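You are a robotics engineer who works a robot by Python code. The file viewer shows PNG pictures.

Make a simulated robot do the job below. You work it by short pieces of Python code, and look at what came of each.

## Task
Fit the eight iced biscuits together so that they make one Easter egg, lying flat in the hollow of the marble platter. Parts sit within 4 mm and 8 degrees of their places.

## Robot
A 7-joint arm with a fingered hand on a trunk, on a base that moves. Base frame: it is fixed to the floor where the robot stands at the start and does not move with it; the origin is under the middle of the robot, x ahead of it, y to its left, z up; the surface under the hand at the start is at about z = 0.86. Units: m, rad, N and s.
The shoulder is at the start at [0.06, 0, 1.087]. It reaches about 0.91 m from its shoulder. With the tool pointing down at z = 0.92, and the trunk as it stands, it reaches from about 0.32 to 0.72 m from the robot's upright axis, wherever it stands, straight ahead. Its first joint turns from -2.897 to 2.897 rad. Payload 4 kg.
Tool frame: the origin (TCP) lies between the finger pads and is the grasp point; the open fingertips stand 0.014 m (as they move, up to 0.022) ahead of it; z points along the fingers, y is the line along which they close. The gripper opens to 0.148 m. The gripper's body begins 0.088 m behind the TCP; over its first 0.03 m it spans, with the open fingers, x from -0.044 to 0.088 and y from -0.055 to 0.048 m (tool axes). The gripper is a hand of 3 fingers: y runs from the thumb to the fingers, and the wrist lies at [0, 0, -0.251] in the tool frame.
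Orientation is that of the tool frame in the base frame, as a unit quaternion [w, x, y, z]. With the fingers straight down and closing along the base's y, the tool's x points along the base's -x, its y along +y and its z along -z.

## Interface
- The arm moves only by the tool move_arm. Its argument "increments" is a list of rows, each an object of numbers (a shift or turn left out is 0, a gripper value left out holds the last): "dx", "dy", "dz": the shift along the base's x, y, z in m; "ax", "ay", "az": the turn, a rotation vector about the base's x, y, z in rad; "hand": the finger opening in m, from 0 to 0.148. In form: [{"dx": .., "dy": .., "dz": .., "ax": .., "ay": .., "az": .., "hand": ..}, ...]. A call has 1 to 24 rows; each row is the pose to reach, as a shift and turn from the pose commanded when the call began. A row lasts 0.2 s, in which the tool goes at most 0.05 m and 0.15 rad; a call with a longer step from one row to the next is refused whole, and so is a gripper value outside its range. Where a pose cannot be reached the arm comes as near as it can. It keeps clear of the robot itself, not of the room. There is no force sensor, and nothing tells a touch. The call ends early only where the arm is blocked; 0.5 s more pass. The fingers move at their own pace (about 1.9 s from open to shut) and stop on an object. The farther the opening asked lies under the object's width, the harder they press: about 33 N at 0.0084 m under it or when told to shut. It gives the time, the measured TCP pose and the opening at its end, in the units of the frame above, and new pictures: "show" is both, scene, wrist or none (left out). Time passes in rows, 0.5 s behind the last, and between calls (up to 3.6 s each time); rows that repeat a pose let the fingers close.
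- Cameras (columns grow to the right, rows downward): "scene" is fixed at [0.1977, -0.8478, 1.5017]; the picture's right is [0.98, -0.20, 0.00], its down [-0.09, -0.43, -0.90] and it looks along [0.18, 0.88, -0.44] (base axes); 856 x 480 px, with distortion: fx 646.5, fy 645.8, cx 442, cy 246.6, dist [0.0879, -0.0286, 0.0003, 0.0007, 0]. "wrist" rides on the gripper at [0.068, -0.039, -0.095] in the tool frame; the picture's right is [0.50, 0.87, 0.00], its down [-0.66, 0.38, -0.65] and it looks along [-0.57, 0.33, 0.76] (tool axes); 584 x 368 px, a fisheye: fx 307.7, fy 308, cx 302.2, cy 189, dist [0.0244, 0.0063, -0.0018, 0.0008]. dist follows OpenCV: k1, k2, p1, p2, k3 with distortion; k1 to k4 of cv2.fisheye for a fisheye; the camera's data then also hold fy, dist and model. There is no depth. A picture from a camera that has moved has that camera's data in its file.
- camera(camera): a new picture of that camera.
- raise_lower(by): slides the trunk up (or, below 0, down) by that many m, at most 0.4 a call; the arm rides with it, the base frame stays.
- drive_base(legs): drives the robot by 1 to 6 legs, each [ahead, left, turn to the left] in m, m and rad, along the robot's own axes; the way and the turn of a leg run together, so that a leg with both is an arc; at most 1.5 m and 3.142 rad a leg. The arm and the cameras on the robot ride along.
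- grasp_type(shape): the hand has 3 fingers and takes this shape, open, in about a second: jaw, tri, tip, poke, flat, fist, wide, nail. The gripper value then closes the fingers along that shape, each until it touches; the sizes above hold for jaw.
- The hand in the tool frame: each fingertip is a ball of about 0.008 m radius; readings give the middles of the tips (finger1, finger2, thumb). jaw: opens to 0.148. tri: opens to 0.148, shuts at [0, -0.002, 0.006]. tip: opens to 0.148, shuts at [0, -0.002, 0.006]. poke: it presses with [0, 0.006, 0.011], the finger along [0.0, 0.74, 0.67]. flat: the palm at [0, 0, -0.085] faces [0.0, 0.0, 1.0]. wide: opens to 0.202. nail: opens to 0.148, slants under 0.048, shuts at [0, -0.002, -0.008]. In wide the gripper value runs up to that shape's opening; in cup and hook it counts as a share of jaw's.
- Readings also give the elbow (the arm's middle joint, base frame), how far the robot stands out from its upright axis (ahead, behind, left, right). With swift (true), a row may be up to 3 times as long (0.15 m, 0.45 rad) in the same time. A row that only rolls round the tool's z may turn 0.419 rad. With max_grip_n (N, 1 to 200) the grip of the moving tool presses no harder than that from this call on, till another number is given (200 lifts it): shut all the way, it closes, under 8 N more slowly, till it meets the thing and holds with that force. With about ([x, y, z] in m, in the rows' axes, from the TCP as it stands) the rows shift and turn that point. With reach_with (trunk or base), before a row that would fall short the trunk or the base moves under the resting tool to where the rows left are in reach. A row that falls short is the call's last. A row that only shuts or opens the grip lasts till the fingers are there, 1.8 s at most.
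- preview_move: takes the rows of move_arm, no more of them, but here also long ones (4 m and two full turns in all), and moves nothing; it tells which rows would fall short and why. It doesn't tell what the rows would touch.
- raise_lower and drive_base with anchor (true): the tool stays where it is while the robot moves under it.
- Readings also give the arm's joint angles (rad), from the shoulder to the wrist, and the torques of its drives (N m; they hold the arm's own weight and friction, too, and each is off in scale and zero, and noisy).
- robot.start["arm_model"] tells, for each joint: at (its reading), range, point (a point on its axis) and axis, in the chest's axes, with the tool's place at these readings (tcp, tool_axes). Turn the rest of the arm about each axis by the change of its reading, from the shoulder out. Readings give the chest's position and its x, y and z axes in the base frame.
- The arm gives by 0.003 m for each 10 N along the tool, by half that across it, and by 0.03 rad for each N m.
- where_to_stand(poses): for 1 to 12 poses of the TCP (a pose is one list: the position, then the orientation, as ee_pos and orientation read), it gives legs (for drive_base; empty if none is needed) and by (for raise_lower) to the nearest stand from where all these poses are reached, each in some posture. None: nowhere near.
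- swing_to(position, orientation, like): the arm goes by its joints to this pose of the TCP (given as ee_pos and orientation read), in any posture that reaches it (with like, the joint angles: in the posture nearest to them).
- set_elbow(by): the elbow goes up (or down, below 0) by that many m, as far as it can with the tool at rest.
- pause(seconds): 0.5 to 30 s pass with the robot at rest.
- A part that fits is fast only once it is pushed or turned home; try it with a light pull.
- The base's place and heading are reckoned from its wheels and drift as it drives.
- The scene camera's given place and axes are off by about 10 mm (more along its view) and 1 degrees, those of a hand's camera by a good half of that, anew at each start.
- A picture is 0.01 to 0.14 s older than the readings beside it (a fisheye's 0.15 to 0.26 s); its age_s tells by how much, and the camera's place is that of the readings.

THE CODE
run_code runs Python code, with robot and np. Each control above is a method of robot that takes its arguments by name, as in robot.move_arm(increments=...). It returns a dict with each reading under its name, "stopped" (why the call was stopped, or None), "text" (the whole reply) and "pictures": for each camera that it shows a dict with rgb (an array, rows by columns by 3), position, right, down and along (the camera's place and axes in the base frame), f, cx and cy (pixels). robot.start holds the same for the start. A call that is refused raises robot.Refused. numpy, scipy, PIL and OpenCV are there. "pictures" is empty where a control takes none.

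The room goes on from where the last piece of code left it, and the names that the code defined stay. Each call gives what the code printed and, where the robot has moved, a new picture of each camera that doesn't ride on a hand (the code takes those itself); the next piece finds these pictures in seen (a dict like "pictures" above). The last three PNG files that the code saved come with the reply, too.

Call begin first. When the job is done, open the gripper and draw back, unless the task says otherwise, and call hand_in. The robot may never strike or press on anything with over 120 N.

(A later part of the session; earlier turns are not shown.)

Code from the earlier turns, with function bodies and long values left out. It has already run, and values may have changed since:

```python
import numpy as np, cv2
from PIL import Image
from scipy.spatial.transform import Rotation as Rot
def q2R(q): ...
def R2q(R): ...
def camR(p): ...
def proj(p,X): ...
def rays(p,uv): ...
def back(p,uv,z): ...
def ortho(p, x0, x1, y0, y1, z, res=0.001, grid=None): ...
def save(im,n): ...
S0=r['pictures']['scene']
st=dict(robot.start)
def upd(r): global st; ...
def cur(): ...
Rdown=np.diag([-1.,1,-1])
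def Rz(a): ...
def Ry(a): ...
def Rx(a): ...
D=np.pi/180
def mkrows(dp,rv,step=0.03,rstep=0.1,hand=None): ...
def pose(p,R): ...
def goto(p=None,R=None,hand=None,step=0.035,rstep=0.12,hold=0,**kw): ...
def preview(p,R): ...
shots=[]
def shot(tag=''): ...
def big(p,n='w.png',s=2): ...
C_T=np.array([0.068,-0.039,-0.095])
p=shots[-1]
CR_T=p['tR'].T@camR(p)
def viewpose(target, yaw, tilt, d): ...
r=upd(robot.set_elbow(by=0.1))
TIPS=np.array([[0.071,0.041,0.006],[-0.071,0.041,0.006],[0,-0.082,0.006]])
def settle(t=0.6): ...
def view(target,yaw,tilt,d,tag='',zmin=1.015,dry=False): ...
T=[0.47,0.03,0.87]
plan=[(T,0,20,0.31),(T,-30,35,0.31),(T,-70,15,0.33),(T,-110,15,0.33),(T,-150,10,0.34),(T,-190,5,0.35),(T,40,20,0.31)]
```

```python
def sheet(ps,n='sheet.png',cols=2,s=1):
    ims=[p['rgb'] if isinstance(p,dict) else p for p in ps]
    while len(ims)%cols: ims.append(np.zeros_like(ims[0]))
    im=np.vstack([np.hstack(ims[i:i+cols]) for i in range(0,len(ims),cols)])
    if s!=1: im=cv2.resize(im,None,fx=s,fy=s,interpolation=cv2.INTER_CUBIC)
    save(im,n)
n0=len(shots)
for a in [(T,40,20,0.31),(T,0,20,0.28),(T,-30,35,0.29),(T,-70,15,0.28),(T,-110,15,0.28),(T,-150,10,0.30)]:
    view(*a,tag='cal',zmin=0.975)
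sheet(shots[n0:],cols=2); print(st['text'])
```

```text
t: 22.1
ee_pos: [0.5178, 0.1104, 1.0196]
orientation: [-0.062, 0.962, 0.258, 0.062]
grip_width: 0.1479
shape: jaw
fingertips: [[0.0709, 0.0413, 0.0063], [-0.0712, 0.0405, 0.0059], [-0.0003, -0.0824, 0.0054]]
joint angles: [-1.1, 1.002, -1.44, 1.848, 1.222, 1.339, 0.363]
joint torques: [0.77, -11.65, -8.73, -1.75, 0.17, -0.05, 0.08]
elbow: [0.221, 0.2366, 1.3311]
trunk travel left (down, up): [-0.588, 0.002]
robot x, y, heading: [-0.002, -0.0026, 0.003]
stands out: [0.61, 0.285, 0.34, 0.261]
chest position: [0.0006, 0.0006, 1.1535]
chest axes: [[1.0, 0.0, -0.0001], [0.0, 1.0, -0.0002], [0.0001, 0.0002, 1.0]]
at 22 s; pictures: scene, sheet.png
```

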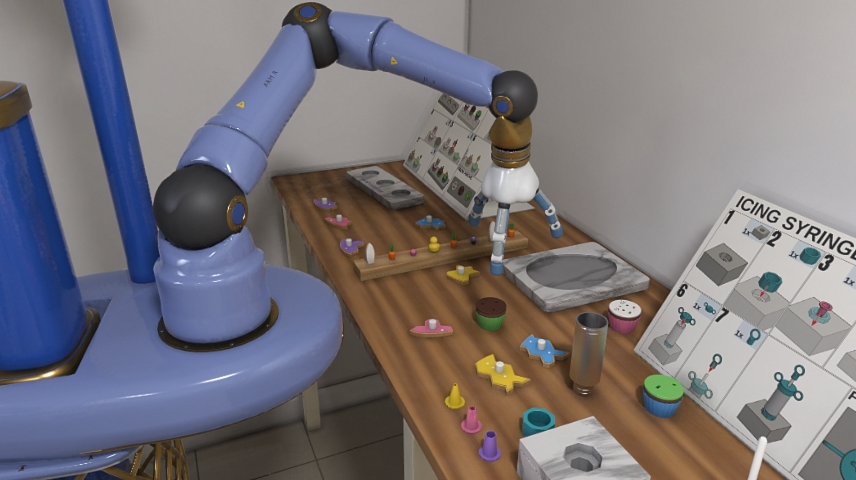

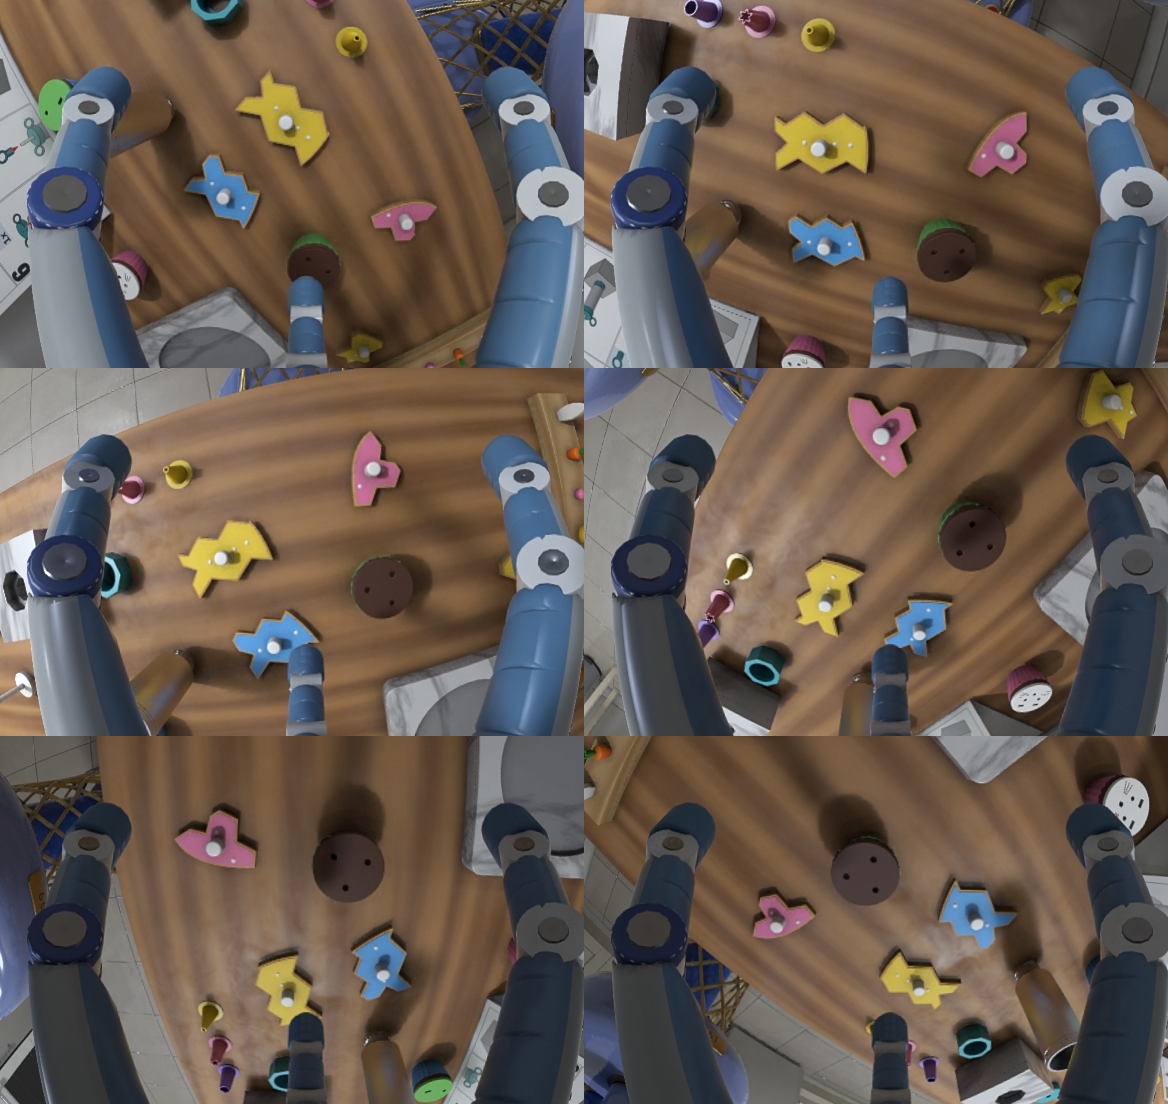

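```python
n1=len(shots)
for a in [([0.48,0.28,0.87],-110,15,0.25),([0.48,0.28,0.87],-60,25,0.25),([0.66,0.23,0.88],-30,25,0.28),([0.66,0.23,0.88],0,15,0.26),([0.50,0.27,0.87],0,10,0.22)]:
    view(*a,tag='cal',zmin=0.94)
sheet(shots[n1:],cols=2)
sheet([ortho(p,0.32,0.62,-0.11,0.16,0.868,0.0006) for p in shots[n0:n1]],'o.png',cols=3)
```

```text
goto err [-0.0004 -0.0038  0.0015] 0.007 t: 24.0
ee_pos: [0.4692, 0.3334, 0.9843]
orientation: [-0.116, 0.811, 0.57, 0.057]
grip_width: 0.1479
shape: jaw
fingertips: [[0.0709, 0.0413, 0.0063], [-0.0712, 0.0405, 0.0059], [-0.0003, -0.0824, 0.0054]]
joint angles: [-1.323, 1.047, -1.234, 1.635, 1.297, 1.33, 0.141]
joint torques: [0.62, -13.55
goto err [-0.0005  0.0059  0.0001] 0.007 t: 26.7
ee_pos: [0.4468, 0.3044, 0.9913]
orientation: [-0.219, 0.487, 0.845, -0.002]
grip_width: 0.1479
shape: jaw
fingertips: [[0.0709, 0.0413, 0.0063], [-0.0712, 0.0405, 0.0059], [-0.0003, -0.0824, 0.0054]]
joint angles: [-1.082, 1.026, -1.049, 1.44, 1.094, 1.611, -0.637]
joint torques: [0.63, -14
view -30 25 0.28 [0.614 0.23  1.03 ] tips [[0.57, 0.3, 1.04], [0.69, 0.23, 0.99], [0.57, 0.16, 1.04]] would fall short: row 3 (row 3: joint 6 at its end (1 is at the shoulder); short by 0.049 m and 0.14 rad; no clear posture reaches the last pose from 
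view 0 10 0.22 [0.455 0.244 0.952] tips [[0.38, 0.28, 0.95], [0.52, 0.28, 0.93], [0.45, 0.16, 0.95]] ok
at 30 s; pictures: scene, sheet.png, o.png
```

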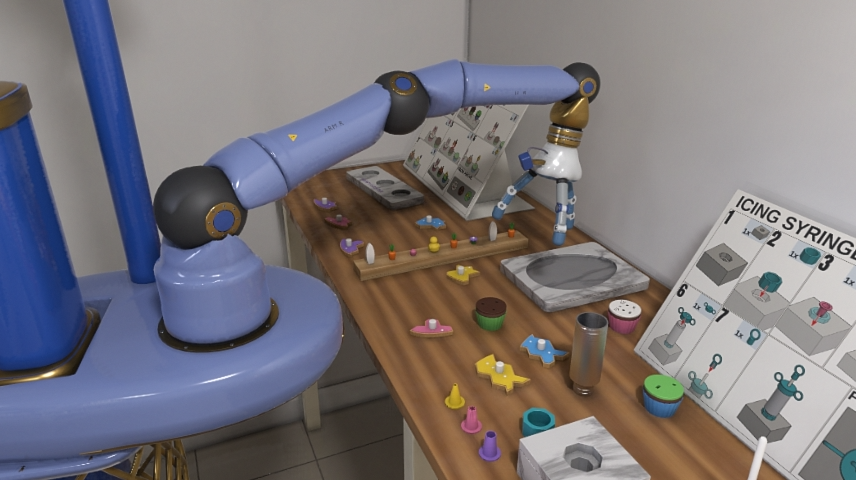

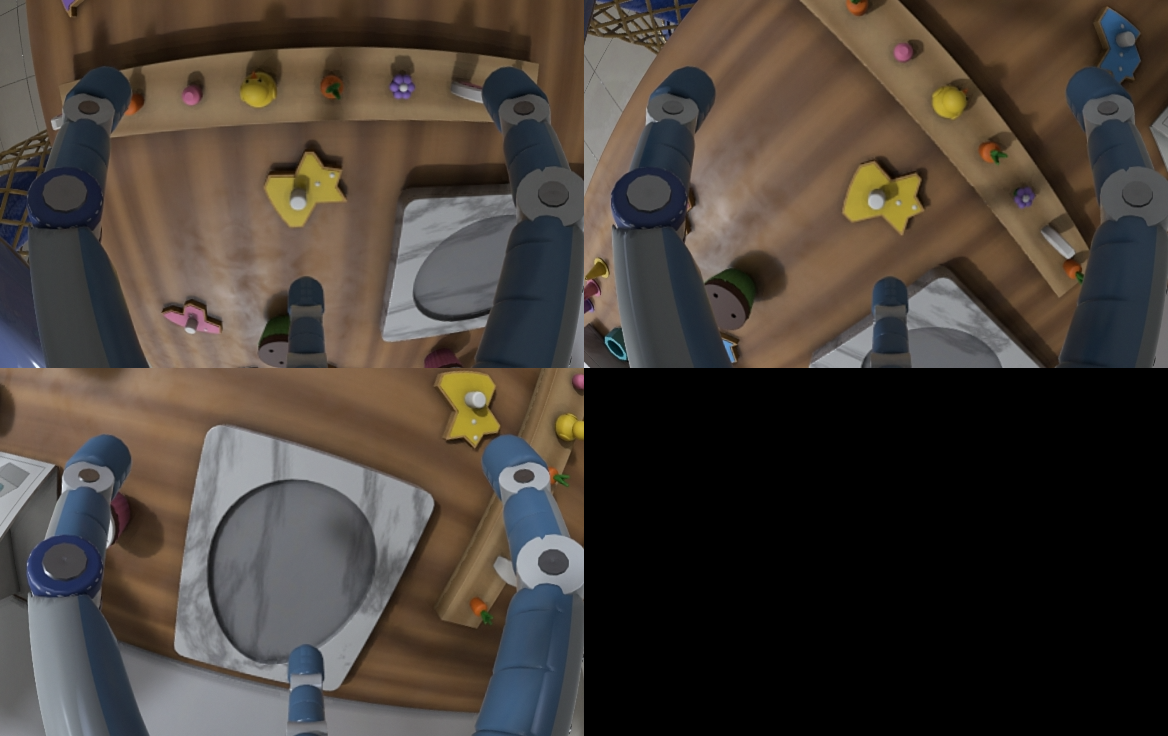

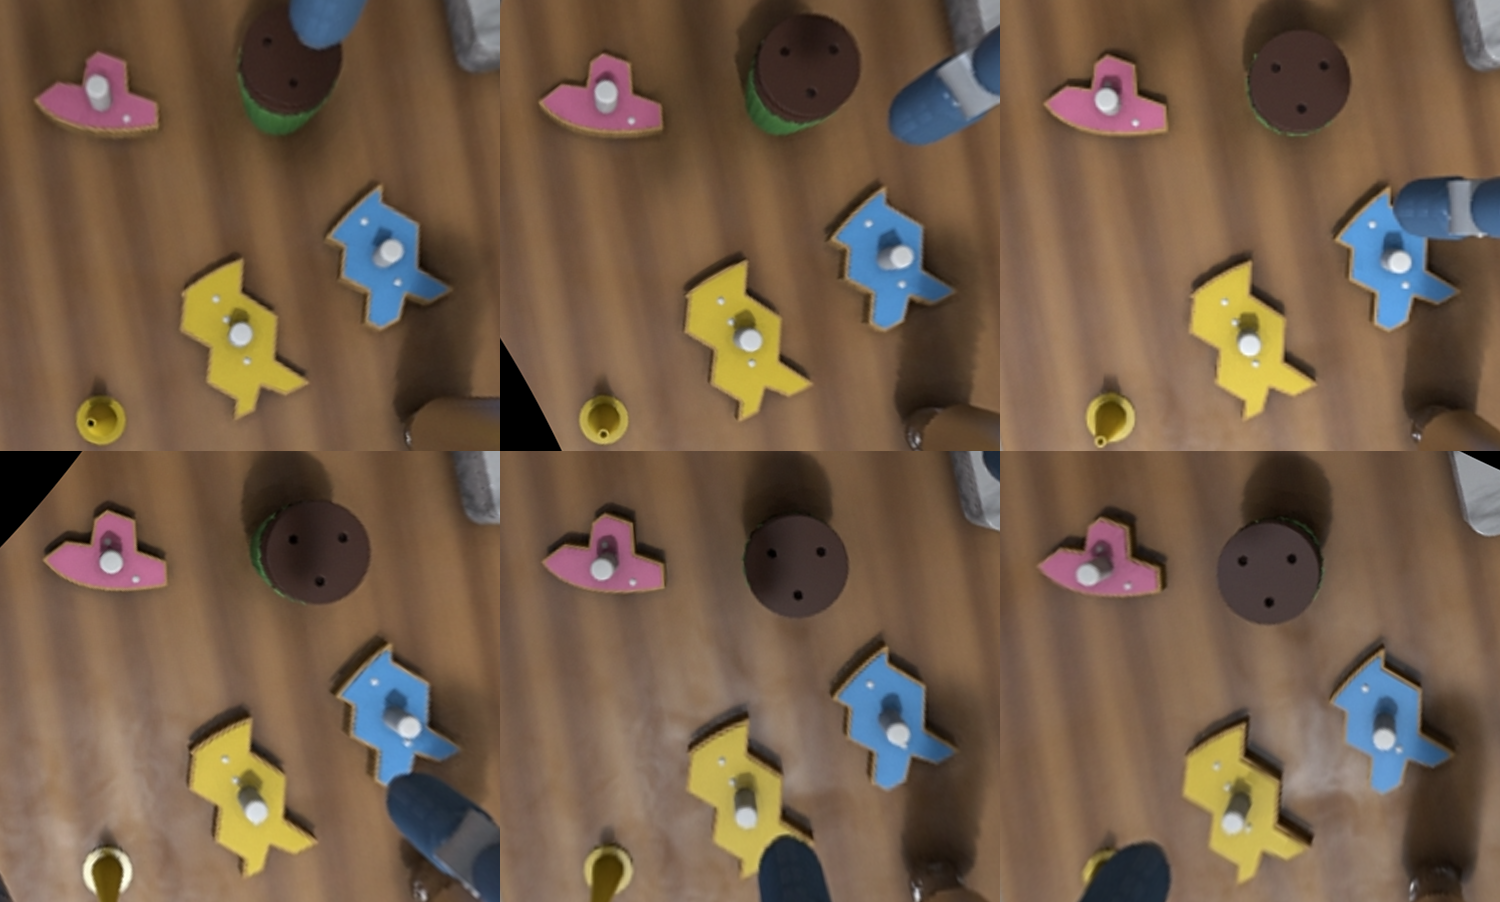

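```python
for p in shots:
    print((p['tR'].T@(p['position']-p['tp'])*1000).round(1), (Rot.from_matrix(CR_T.T@p['tR'].T@camR(p)).as_rotvec()*1000).round(1))
def o2w(c,r,x0=0.32,y1=0.16,res=0.0006): return [x0+c*res,y1-r*res]
# features picked in view index n0+2 (third ortho tile)
ref=shots[n0+2]
def lift(p,xy,z0,z):
    uv=proj(p,[[xy[0],xy[1],z0]]); return back(p,uv,z)[0]
F=[]
for c,r_,z,kind in [(136,123,.868,'dot'),(224,302,.868,'dot'),(252,366,.868,'dot'),(372,225,.868,'dot'),(405,286,.868,'dot'),
    (106,101,.882,'knob'),(249,345,.882,'knob'),(400,262,.882,'knob'),(276,68,.905,'hole'),(324,66,.905,'hole'),(301,108,.905,'hole')]:
    F.append([lift(ref,o2w(c,r_),0.868,z),kind])
pp=shots[n1+1]
for u,v,z,kind in [(876-584,201,.882,'knob'),(898-584,203,.868,'dot'),(915-584,207,.868,'dot')]:
    F.append([back(pp,[[u,v]],z)[0],kind])
def blob(p,X,kind,search=0.006):
    res=0.00025; h=0.014
    im=ortho(p,X[0]-h,X[0]+h,X[1]-h,X[1]+h,X[2],res).astype(np.float32)
    uv=proj(p,[X])[0]
    if not(10<uv[0]<574 and 10<uv[1]<358): return None
    g=im.min(2) if kind!='hole' else -im.mean(2)
    rad={'dot':0.0016,'knob':0.0058,'hole':0.002}[kind]/res
    n=int(rad*1.7); yy,xx=np.mgrid[-n:n+1,-n:n+1]; rr=np.hypot(xx,yy)
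    t=(1/(1+np.exp((rr-rad)/1.8))).astype(np.float32)
    m=cv2.matchTemplate(g,t,cv2.TM_CCOEFF_NORMED)
    yy,xx=np.mgrid[:m.shape[0],:m.shape[1]]
    wx=X[0]-h+(xx+n)*res; wy=X[1]+h-(yy+n)*res
    mm=np.where(np.hypot(wx-X[0],wy-X[1])<search,m,-1)
    i,j=np.unravel_index(mm.argmax(),m.shape)
    if min(i,j)<1 or i>=m.shape[0]-1 or j>=m.shape[1]-1: return None
    dj=0.5*(m[i,j-1]-m[i,j+1])/(m[i,j-1]-2*m[i,j]+m[i,j+1]); di=0.5*(m[i-1,j]-m[i+1,j])/(m[i-1,j]-2*m[i,j]+m[i+1,j])
    W=[wx[i,j]+dj*res,wy[i,j]-di*res,X[2]]
    return proj(p,[W])[0],m[i,j]
obs=[]
for k in range(n0,len(shots)):
    row=[]
    for j,(X,kind) in enumerate(F):
        b=blob(shots[k],X,kind)
        row.append(round(float(b[1]),2) if b else None)
        if b and b[1]>0.75: obs.append((k,j,b[0]))
    print(k,row)
```

```text
[ 69.5 -39.  -95.7] [-0. -0.  0.]
[ 67.5 -39.6 -94.9] [ 0.9 -1.6 -1.5]
[ 67.7 -37.8 -94.9] [ 2.3 -1.1  0.5]
[ 67.3 -38.7 -94.2] [-0.1 -0.  -1.4]
[ 66.1 -38.9 -95.7] [ 5.  -1.1 -1. ]
[ 67.8 -39.1 -94.1] [ 1.7 -0.9  1.9]
[ 68.6 -40.1 -94.1] [ 2.2 -2.2  0.5]
[ 67.5 -38.2 -94.1] [ 0.7 -2.2  0.4]
[ 66.8 -40.6 -94.6] [-2.1 -0.9 -1.2]
[ 68.5 -39.1 -94.6] [ 2.8 -1.4  1.6]
1 [0.81, 0.98, 0.98, 0.99, 0.97, None, None, None, 0.95, 0.37, 0.98, None, 0.65, 0.66]
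2 [0.98, 0.98, 0.98, 0.97, 0.97, 0.85, 0.94, 0.9, 0.95, 0.89, 0.9, None, 0.39, 0.63]
3 [0.98, 0.99, 0.97, 0.97, 0.98, 0.89, 0.96, 0.93, 0.93, 0.96, 0.96, None, 0.48, 0.53]
4 [0.97, 0.98, 0.52, 0.97, 0.95, 0.92, None, None, 0.96, 0.95, 0.93, None, 0.45, 0.7]
5 [0.98, 0.98, 0.52, 0.98, 0.51, None, None, None, 0.92, 0.97, 0.97, None, None, None]
6 [0.6, 0.7, 0.43, 0.49, 0.58, None, None, None, 0.95, 0.96, 0.97, None, None, None]
7 [0.52, None, None, None, None, None, None, None, 0.81, 0.57, None, None, 0.98, 0.98]
8 [0.74, 0.76, 0.54, 0.6, None, None, None, None, 0.98, 0.98, 0.26, 0.96, 0.98, 0.98]
9 [None, None, None, None, None, None, None, None, None, None, None, None, 0.61, 0.51]
at 30 s; pictures: none, as the robot has not moved
```

```python
from scipy.optimize import least_squares
# nominal mount as used by the picture data
Rs=Rot.from_matrix([p['tR'].T@camR(p) for p in shots]); CR_N=Rs.mean().as_matrix(); print(CR_N.round(4))
CR_N=CR_N.copy()
def toolpose(p,w=0.5):
    # tool pose from camera data (w=1) or from the reading (w=0)
    Rc=camR(p)@CR_N.T; tc=p['position']-Rc@C_T
    rv=Rot.from_matrix(Rc@p['tR'].T).as_rotvec()
    return p['tp']*(1-w)+tc*w, Rot.from_rotvec(rv*w).as_matrix()@p['tR']
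def mkcam(p,t,R,cal):
    q=dict(p); Rc=R@CR_N@Rot.from_rotvec(cal[3:6]).as_matrix()
    q['position']=t+R@(C_T+cal[:3]); q['right'],q['down'],q['along']=Rc.T
    q['t']=t;q['R']=R
    return q
def calib(obs,F,w,free,cal0=np.zeros(6)):
    ks=sorted({o[0] for o in obs}); js=sorted({o[1] for o in obs})
    tp={k:toolpose(shots[k],w) for k in ks}
    byk={k:[o for o in obs if o[0]==k] for k in ks}
    def unpack(x):
        cal=x[:6]; X={j:x[6+3*i:9+3*i] for i,j in enumerate(js)}; o=6+3*len(js)
        cams={}
        for i,k in enumerate(ks):
            t,R=tp[k]
            if free:
                d=x[o+6*i:o+6*i+6]; t=t+d[:3]; R=Rot.from_rotvec(d[3:]).as_matrix()@R
            cams[k]=mkcam(shots[k],t,R,cal)
        return cal,X,cams,x[o:]
    def f(x):
        cal,X,cams,d=unpack(x); res=[]
        for k in ks:
            res.append(((proj(cams[k],np.array([X[o[1]] for o in byk[k]]))-np.array([o[2] for o in byk[k]]))/0.25).ravel())
        res.append(cal/np.array([.006]*3+[.012]*3))
        if free: res.append((d.reshape(-1,6)/np.array([.0006]*3+[.0015]*3)).ravel())
        return np.concatenate(res)
    x0=np.concatenate([cal0]+[F[j][0] for j in js]+([np.zeros(6*len(ks))] if free else []))
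    s=least_squares(f,x0,loss='soft_l1',f_scale=2,x_scale=0.001)
    r=s.fun[:2*len(obs)]*0.25
    cov=np.linalg.inv(s.jac.T@s.jac)
    print('w',w,'free',free,'rms px',np.sqrt((r**2).mean()).round(3),'med',np.median(abs(r)).round(3),'cal',(s.x[:6]*1000).round(2),'+-',(np.sqrt(np.diag(cov))[:6]*1000).round(2))
    return unpack(s.x)
obs=[o for o in obs if F[o[1]][1]!='knob']
for w in [0,0.5,1]: cal,X,cams,d=calib(obs,F,w,False)
cal,X,cams,d=calib(obs,F,0.5,True)
for j in X: print(j,F[j][1],X[j].round(4))
print((d.reshape(-1,6)*1000).round(1))
```

```text
[[ 4.995e-01 -6.553e-01 -5.666e-01]
 [ 8.663e-01  3.783e-01  3.262e-01]
 [ 6.000e-04 -6.538e-01  7.567e-01]]
w 0 free False rms px 0.932 med 0.273 cal [-3.04  1.58  3.24 15.15 -9.48 -0.04] +- [0.41 0.7  0.87 2.37 2.31 0.87]
w 0.5 free False rms px 0.717 med 0.277 cal [-2.54  1.26  4.89  9.87 -8.26 -0.62] +- [0.37 0.65 0.83 2.28 2.2  0.84]
w 1 free False rms px 0.63 med 0.256 cal [-2.46  1.45  6.87  5.68 -7.81 -1.14] +- [0.34 0.55 0.78 2.18 2.02 0.83]
w 0.5 free True rms px 0.494 med 0.079 cal [-2.05  1.42  9.03 -2.58 -9.46  0.39] +- [1.03 0.85 2.46 3.42 2.69 2.59]
0 dot [0.3993 0.0821 0.8689]
1 dot [ 0.4507 -0.0223  0.8683]
2 dot [ 0.4684 -0.0583  0.8694]
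3 dot [0.5367 0.0226 0.8687]
4 dot [ 0.556  -0.0128  0.8688]
8 hole [0.4758 0.1049 0.8995]
9 hole [0.5007 0.1058 0.8994]
10 hole [0.4892 0.0838 0.8991]
12 dot [0.4885 0.2857 0.8701]
13 dot [0.4981 0.2949 0.8702]
[[ 0.  -0.1 -0.4 -0.2 -0.1  0.2]
 [-0.1  0.8  0.5  1.4  0.2 -0.7]
 [-0.4 -0.1  0.  -0.   0.3 -1. ]
 [-0.  -0.6 -0.4  0.4 -0.1  0.8]
 [ 0.3 -0.9  0.3  0.4 -0.7 -0. ]
 [-0.   0.7 -0.2  0.5 -0.  -0.1]
 [ 0.3  0.4 -0.1 -0.   0.   1.8]
 [-0.1 -0.2  0.3 -5.2  0.4 -0.5]]
at 30 s; pictures: none, as the robot has not moved
```

```python
goto([0.45,0.2,1.03],Rdown)
n2=len(shots)
for a in [([0.50,0.27,0.87],0,0,0.21),([0.48,0.28,0.87],-100,0,0.21)]:
    view(*a,tag='cal',zmin=0.925)
goto([0.42,0.2,1.03])
for a in [([0.39,0.10,0.87],-100,0,0.22),([0.42,0.07,0.87],-100,40,0.26),([0.47,0.03,0.87],-100,-20,0.42),([0.47,0.01,0.87],-60,0,0.25),([0.47,0.0,0.87],-20,10,0.24),([0.5,0.05,0.87],-20,-20,0.30),([0.47,0.1,0.87],-20,45,0.38)]:
    view(*a,tag='cal',dry=True)
sheet(shots[n2:],cols=2)
```

```text
goto err [-0.0017 -0.0047 -0.0021] 0.004 t: 39.0
ee_pos: [0.4183, 0.1953, 1.0279]
orientation: [-0.002, 0.765, 0.644, 0.003]
grip_width: 0.1479
shape: jaw
fingertips: [[0.0709, 0.0413, 0.0063], [-0.0712, 0.0405, 0.0059], [-0.0003, -0.0824, 0.0054]]
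joint angles: [-1.522, 0.932, -1.496, 1.972, 0.997, 1.278, -0.171]
joint torques: [1.34, -9.
view -100 0 0.22 [0.367 0.162 0.941] tips [[0.42, 0.22, 0.94], [0.4, 0.08, 0.94], [0.29, 0.18, 0.94]] ok
view -100 40 0.26 [0.418 0.075 1.007] tips [[0.47, 0.13, 1.03], [0.44, 0.02, 0.95], [0.34, 0.08, 1.03]] ok
view -100 -20 0.42 [0.38  0.275 1.012] tips [[0.43, 0.33, 0.99], [0.41, 0.2, 1.03], [0.3, 0.28, 0.99]] ok
view -60 0 0.25 [0.396 0.052 0.964] tips [[0.4, 0.13, 0.96], [0.47, 0.01, 0.96], [0.32, 0.01, 0.96]] ok
view -20 10 0.24 [ 0.408 -0.011  0.969] tips [[0.36, 0.05, 0.97], [0.49, 0.0, 0.95], [0.38, -0.09, 0.97]] ok
view -20 -20 0.3 [0.346 0.023 0.953] tips [[0.3, 0.09, 0.93], [0.42, 0.04, 0.98], [0.32, -0.05, 0.93]] would fall short: row 5, 6 (row 5: joint 4 at its end (1 is at the shoulder); short by 0.019 m and 0.122 rad; the last pose is in reach with the trunk
view -20 45 0.38 [0.485 0.102 1.126] tips [[0.44, 0.17, 1.15], [0.54, 0.11, 1.06], [0.46, 0.03, 1.15]] would fall short: row 7 (row 7: joint 6 at its end (1 is at the shoulder); short by 0.019 m and 0.192 rad; no clear posture reaches the last pose from
at 39 s; pictures: scene, sheet.png
```

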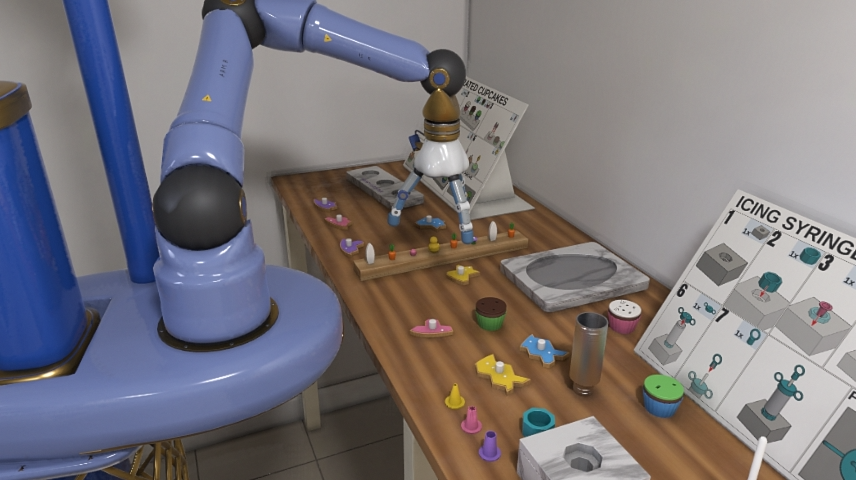

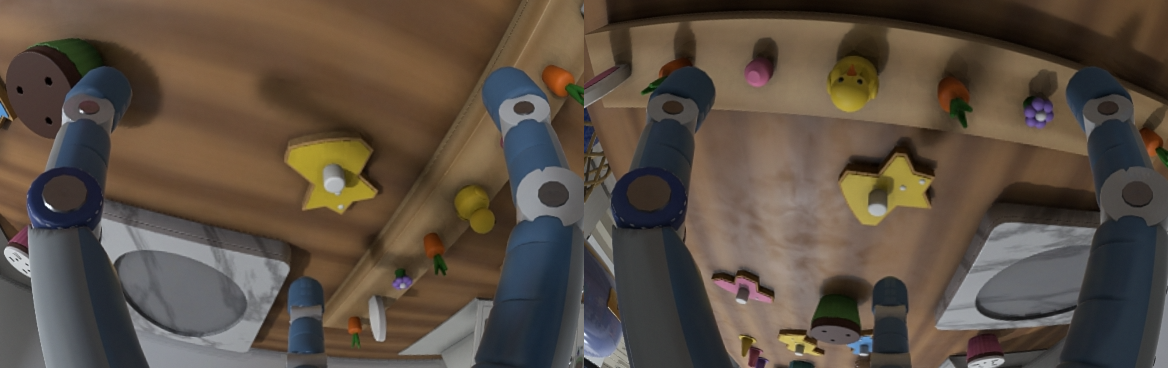

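```python
def scene():
    return robot.camera(camera='scene')['pictures']['scene']
def crop(p,x0,y0,x1,y1,s=4): return np.array(Image.fromarray(p['rgb'][y0:y1,x0:x1]).resize(((x1-x0)*s,(y1-y0)*s),Image.LANCZOS))
n3=len(shots)
for a in [([0.39,0.10,0.87],-100,0,0.235),([0.42,0.07,0.87],-100,40,0.27),([0.47,0.03,0.87],-100,-20,0.42),([0.47,0.01,0.87],-60,0,0.25),([0.47,0.0,0.87],-20,10,0.24)]:
    view(*a,tag='cal',zmin=0.94)
s=scene()
save(np.vstack([crop(S0,330,205,560,295,5),crop(s,330,205,560,295,5)]),'cmp.png')
sheet(shots[n3:],cols=2)
```

```text
goto err [0.0027 0.0037 0.0007] 0.006 t: 40.0
ee_pos: [0.3666, 0.1745, 0.9533]
orientation: [0.002, 0.765, 0.644, -0.002]
grip_width: 0.1479
shape: jaw
fingertips: [[0.0709, 0.0413, 0.0063], [-0.0712, 0.0405, 0.0059], [-0.0003, -0.0824, 0.0054]]
joint angles: [-1.59, 0.981, -1.407, 2.222, 1.152, 1.108, -0.311]
joint torques: [0.87, -9.5
goto err [-0.0042 -0.0022  0.0014] 0.008 t: 42.2
ee_pos: [0.4137, 0.0727, 1.0182]
orientation: [-0.321, 0.722, 0.601, 0.117]
grip_width: 0.1479
shape: jaw
fingertips: [[0.0709, 0.0413, 0.0063], [-0.0712, 0.0405, 0.0059], [-0.0003, -0.0824, 0.0054]]
joint angles: [-0.667, 0.817, -1.136, 1.986, 1.1, 1.655, -0.808]
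joint torques: [0.8, -10.86
goto err [ 0.0038  0.0041 -0.0004] 0.007 t: 45.0
ee_pos: [0.3843, 0.2791, 1.0114]
orientation: [0.166, 0.753, 0.634, -0.061]
grip_width: 0.1479
shape: jaw
fingertips: [[0.0709, 0.0413, 0.0063], [-0.0712, 0.0405, 0.0059], [-0.0003, -0.0824, 0.0054]]
joint angles: [-1.772, 1.187, -1.506, 1.77, 0.859, 1.34, 0.272]
joint torques: [1.26, -12.24
at 50 s; pictures: scene, cmp.png, sheet.png
```

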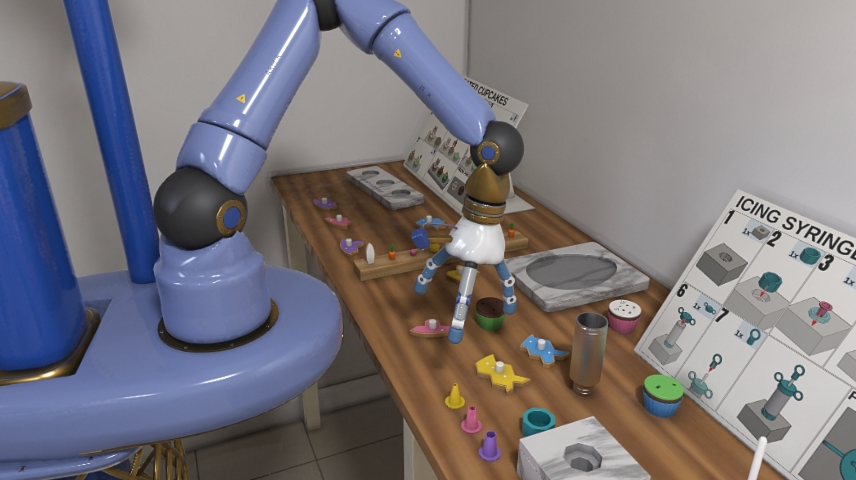

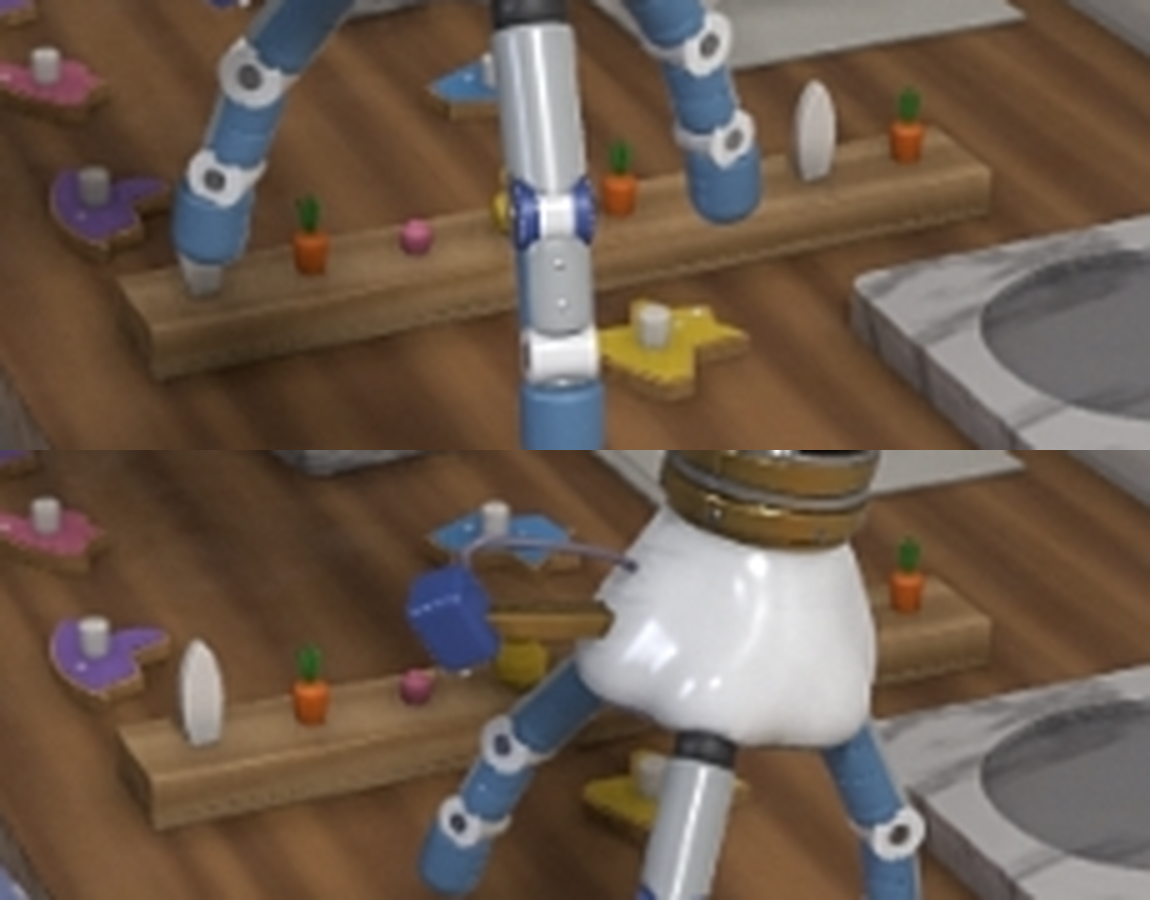

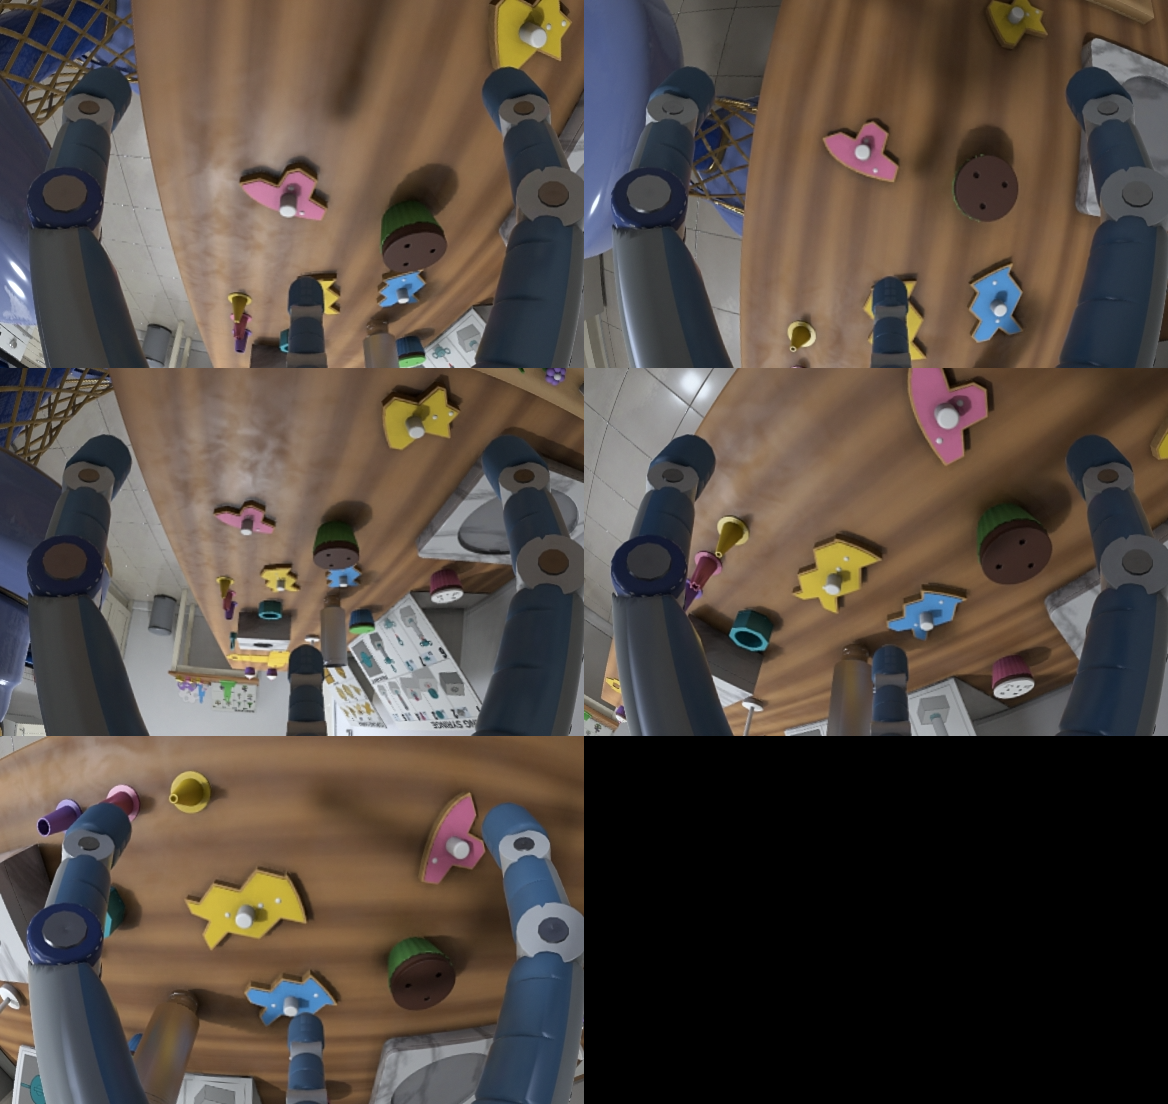

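```python
for j in X: F[j][0]=X[j]
def cam(p,w=0.7):
    t,R=toolpose(p,w); return mkcam(p,t,R,cal)
for it in range(2):
    obs=[]
    for k in range(n0,len(shots)):
        c=cam(shots[k]); row=[]
        for j,(XX,kind) in enumerate(F):
            if kind=='knob': continue
            if (c['position']-XX)[2]/np.linalg.norm(c['position']-XX)<0.5: row.append(None); continue
            b=blob(c,XX,kind,0.003)
            row.append(round(float(b[1]),2) if b else None)
            if b and b[1]>0.86: obs.append((k,j,b[0]))
        if it: print(k,row)
    if it:
        for w in [0,0.5,1]: calib(obs,F,w,False)
    cal,X,cams,d=calib(obs,F,0.7,True)
    for j in X: F[j][0]=X[j]
for j in X: print(j,F[j][1],X[j].round(4))
print((d.reshape(-1,6)*1000).round(1))
```

```text
w 0.7 free True rms px 0.081 med 0.04 cal [-1.39 -0.1   7.5  -1.63 -5.16  0.35] +- [0.41 0.39 0.76 1.15 1.23 1.44]
1 [0.98, 0.98, 0.98, 0.98, 0.97, 0.95, -0.14, 0.98, 0.94, None]
2 [0.99, 0.99, 0.98, 0.97, 0.98, 0.95, 0.89, 0.91, 0.66, 0.92]
3 [0.98, 0.98, 0.97, 0.97, 0.98, 0.93, 0.96, 0.97, 0.47, 0.35]
4 [0.98, 0.98, 0.52, 0.97, 0.95, 0.96, 0.95, 0.93, 0.74, 0.96]
5 [0.98, 0.98, 0.41, 0.98, 0.47, 0.91, 0.97, 0.97, None, None]
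6 [0.98, 0.97, 0.82, 0.98, 0.97, 0.95, 0.97, 0.97, None, None]
7 [0.97, None, None, None, None, 0.97, 0.57, None, 0.99, 0.98]
8 [0.25, 0.52, 0.54, 0.26, None, 0.98, 0.98, 0.26, 0.98, 0.98]
9 [None, None, None, None, None, None, None, None, 0.98, 0.98]
10 [None, None, None, None, None, 0.95, 0.96, 0.95, 0.56, 0.97]
11 [None, None, None, None, None, None, None, None, 0.98, 0.98]
12 [0.96, 0.3, None, None, None, 0.97, 0.97, 0.98, 0.97, 0.97]
13 [0.98, 0.63, 0.36, 0.98, 0.97, 0.96, 0.97, 0.95, 0.98, 0.94]
14 [0.97, None, None, None, None, None, None, None, 0.97, 0.97]
15 [0.98, 0.97, 0.6, 0.96, 0.94, 0.97, 0.98, 0.98, None, None]
16 [0.98, 0.98, 0.97, 0.96, 0.97, 0.97, 0.9, 0.96, 0.25, None]
w 0 free False rms px 0.784 med 0.42 cal [-2.31 -0.91  7.1   1.27 -2.96  0.1 ] +- [0.13 0.24 0.22 0.69 0.83 0.4 ]
w 0.5 free False rms px 0.579 med 0.33 cal [-1.53 -0.42  7.62 -0.6  -4.72  0.36] +- [0.13 0.21 0.2  0.6  0.74 0.35]
w 1 free False rms px 0.632 med 0.327 cal [-0.9   0.18  8.26 -2.55 -6.5   0.4 ] +- [0.16 0.23 0.24 0.72 0.83 0.42]
w 0.7 free True rms px 0.08 med 0.038 cal [-1.38 -0.07  7.5  -1.64 -5.26  0.46] +- [0.4  0.38 0.76 1.06 1.19 1.42]
0 dot [0.3986 0.0823 0.8691]
1 dot [ 0.4503 -0.0226  0.8689]
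2 dot [ 0.4683 -0.0589  0.8691]
3 dot [0.5369 0.0225 0.8688]
4 dot [ 0.5564 -0.0131  0.8686]
8 hole [0.4757 0.1053 0.8992]
9 hole [0.5008 0.1062 0.8991]
10 hole [0.4891 0.084  0.899 ]
12 dot [0.4886 0.2863 0.8692]
13 dot [0.4983 0.2956 0.8692]
[[ 0.  -0.  -0.5 -0.2  0.   0.6]
 [ 0.1  0.7  0.1  0.6 -0.3 -0.7]
 [-0.5 -0.4 -0.1 -0.4  0.3 -0.8]
 [-0.1 -0.7 -0.5 -0.4  0.   0.4]
 [ 0.1 -1.1  0.6 -0.4  0.1 -0.3]
 [-0.1  0.4  0.2  0.   0.1 -0. ]
 [ 0.2  0.8 -0.6  1.1 -0.2  0.8]
 [ 0.  -0.1 -0.4  0.3  0.1  0.1]
 [ 0.3 -0.3 -0.3 -0.4 -0.4  0. ]
 [-0.7  0.2  1.1  0.4 -0.  -0.4]
 [-0.2 -0.2  0.  -0.1  0.1 -0.1]
 [ 0.5  0.2  0.4 -0.  -0.6  0.5]
 [ 0.2  0.6 -0.4 -0.6  0.1  0.5]
 [ 0.1  0.1  0.   0.3 -0.2 -0.2]
 [-0.1  0.4  0.6 -0.   0.1  0.5]
 [ 0.1 -0.6 -0.1 -0.2  0.2 -0.3]]
at 50 s; pictures: none, as the robot has not moved
```

```python
cal,X,cams,d=calib(obs,F,0.5,True)
def cam(p,w=0.5):
    t,R=toolpose(p,w); return mkcam(p,t,R,cal)
goto([0.42,0.05,1.05],Rdown)
goto([0.36,0.33,1.05],Rz(30*D)@Rdown)
n4=len(shots)
for a in [([0.27,0.50,0.87],40,15,0.27),([0.24,0.60,0.87],60,10,0.25),([0.22,0.70,0.87],60,0,0.24),([0.44,0.56,0.87],20,10,0.25),([0.44,0.56,0.87],-20,10,0.24),([0.26,0.52,0.87],-20,20,0.25)]:
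    view(*a,tag='far',zmin=0.95)
sheet(shots[n4:],cols=2)
```

```text
w 0.5 free True rms px 0.08 med 0.042 cal [-1.4  -0.14  7.53 -1.6  -5.36  0.49] +- [0.4  0.38 0.75 1.06 1.18 1.41]
goto err [ 0.0001 -0.0048 -0.0026] 0.001 t: 55.0
ee_pos: [0.2475, 0.4323, 0.9982]
orientation: [-0.084, -0.339, 0.932, -0.1]
grip_width: 0.1479
shape: jaw
fingertips: [[0.0709, 0.0413, 0.0063], [-0.0712, 0.0405, 0.0059], [-0.0003, -0.0824, 0.0054]]
joint angles: [-1.679, 0.864, -0.833, 1.449, 0.548, 1.361, -1.499]
joint torques: [0.99, -13
goto err [ 0.0033 -0.0041 -0.    ] 0.007 t: 56.6
ee_pos: [0.2436, 0.5282, 0.9773]
orientation: [-0.044, -0.498, 0.862, -0.079]
grip_width: 0.1479
shape: jaw
fingertips: [[0.0709, 0.0413, 0.0063], [-0.0712, 0.0405, 0.0059], [-0.0003, -0.0824, 0.0054]]
joint angles: [-1.609, 1.051, -0.745, 1.058, 0.557, 1.4, -1.653]
joint torques: [0.41, -16
goto err [-0.0049  0.0041 -0.0017] 0.004 t: 58.2
ee_pos: [0.2154, 0.6253, 0.9547]
orientation: [-0.002, -0.5, 0.866, 0.001]
grip_width: 0.1479
shape: jaw
fingertips: [[0.0709, 0.0413, 0.0063], [-0.0712, 0.0405, 0.0059], [-0.0003, -0.0824, 0.0054]]
joint angles: [-1.529, 1.215, -0.656, 0.688, 0.627, 1.367, -1.497]
joint torques: [0.49, -17.
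goto err [-0.0017  0.0038 -0.0013] 0.006 t: 60.6
ee_pos: [0.395, 0.5117, 0.976]
orientation: [-0.065, -0.172, 0.981, -0.058]
grip_width: 0.1479
shape: jaw
fingertips: [[0.0709, 0.0413, 0.0063], [-0.0712, 0.0405, 0.0059], [-0.0003, -0.0824, 0.0054]]
joint angles: [-1.143, 1.279, -0.714, 0.494, 0.67, 1.655, -1.091]
joint torques: [1.29, -17.
view -20 10 0.24 [0.378 0.549 0.969] tips [[0.33, 0.61, 0.97], [0.46, 0.56, 0.95], [0.35, 0.47, 0.97]] ok
at 63 s; pictures: scene, sheet.png
```

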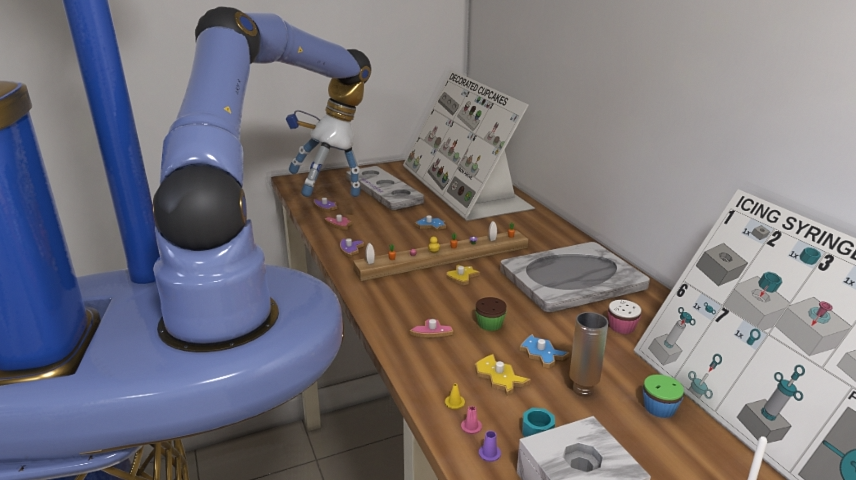

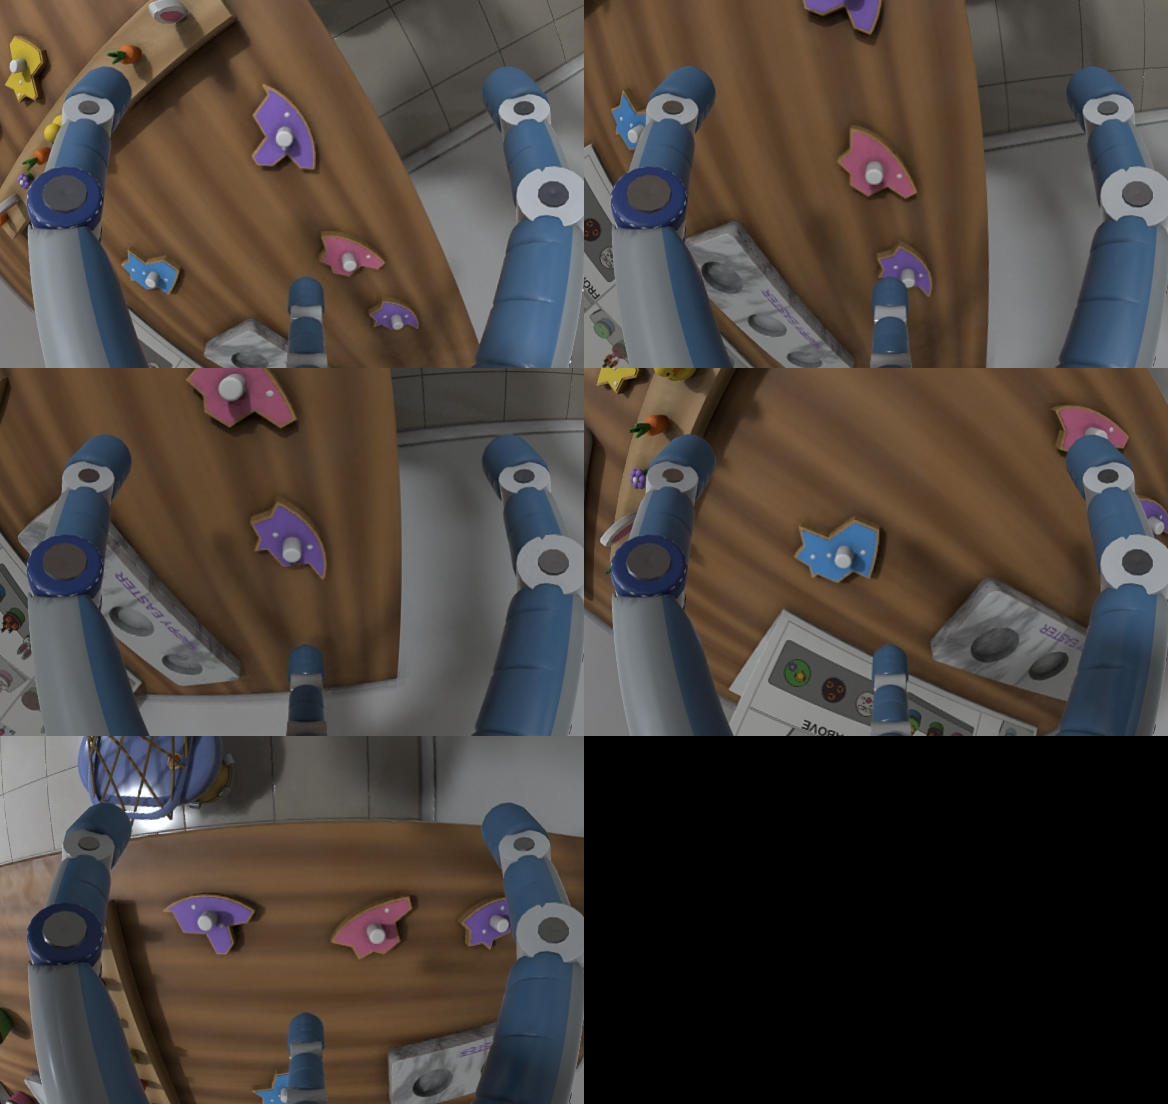

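```python
ZT=0.868
P0={'pinkA':(0.382,0.094),'yelA':(0.463,-0.043),'bluA':(0.551,0.002),'yelB':(0.476,0.277),'purA':(0.26,0.475),'pinkB':(0.245,0.61),'purB':(0.22,0.73),'bluB':(0.46,0.575)}
best={'pinkA':[3,13,16],'yelA':[2,3,16],'bluA':[1,2,13],'yelB':[7,8,10],'purA':[17,21,17],'pinkB':[18,21,17],'purB':[19,18,17],'bluB':[20,17,20]}
def tile(p,xy,z=ZT,h=0.06,res=0.0003,lab=''):
    im=ortho(p,xy[0]-h,xy[0]+h-1e-6,xy[1]-h+1e-6,xy[1]+h,z,res).copy()
    if lab: cv2.putText(im,lab,(4,16),0,0.55,(255,255,255),1)
    return im
sheet([tile(cam(shots[best[n][0]]),P0[n],lab=n) for n in P0],'a.png',cols=4)
sheet([tile(cam(shots[best[n][1]]),P0[n],lab=n) for n in P0],'b.png',cols=4)
save(ortho(cam(shots[9]),0.54,0.84,0.09,0.37,0.88,0.0003,0.05),'c.png')
```

```text
at 63 s; pictures: a.png, b.png, c.png
```

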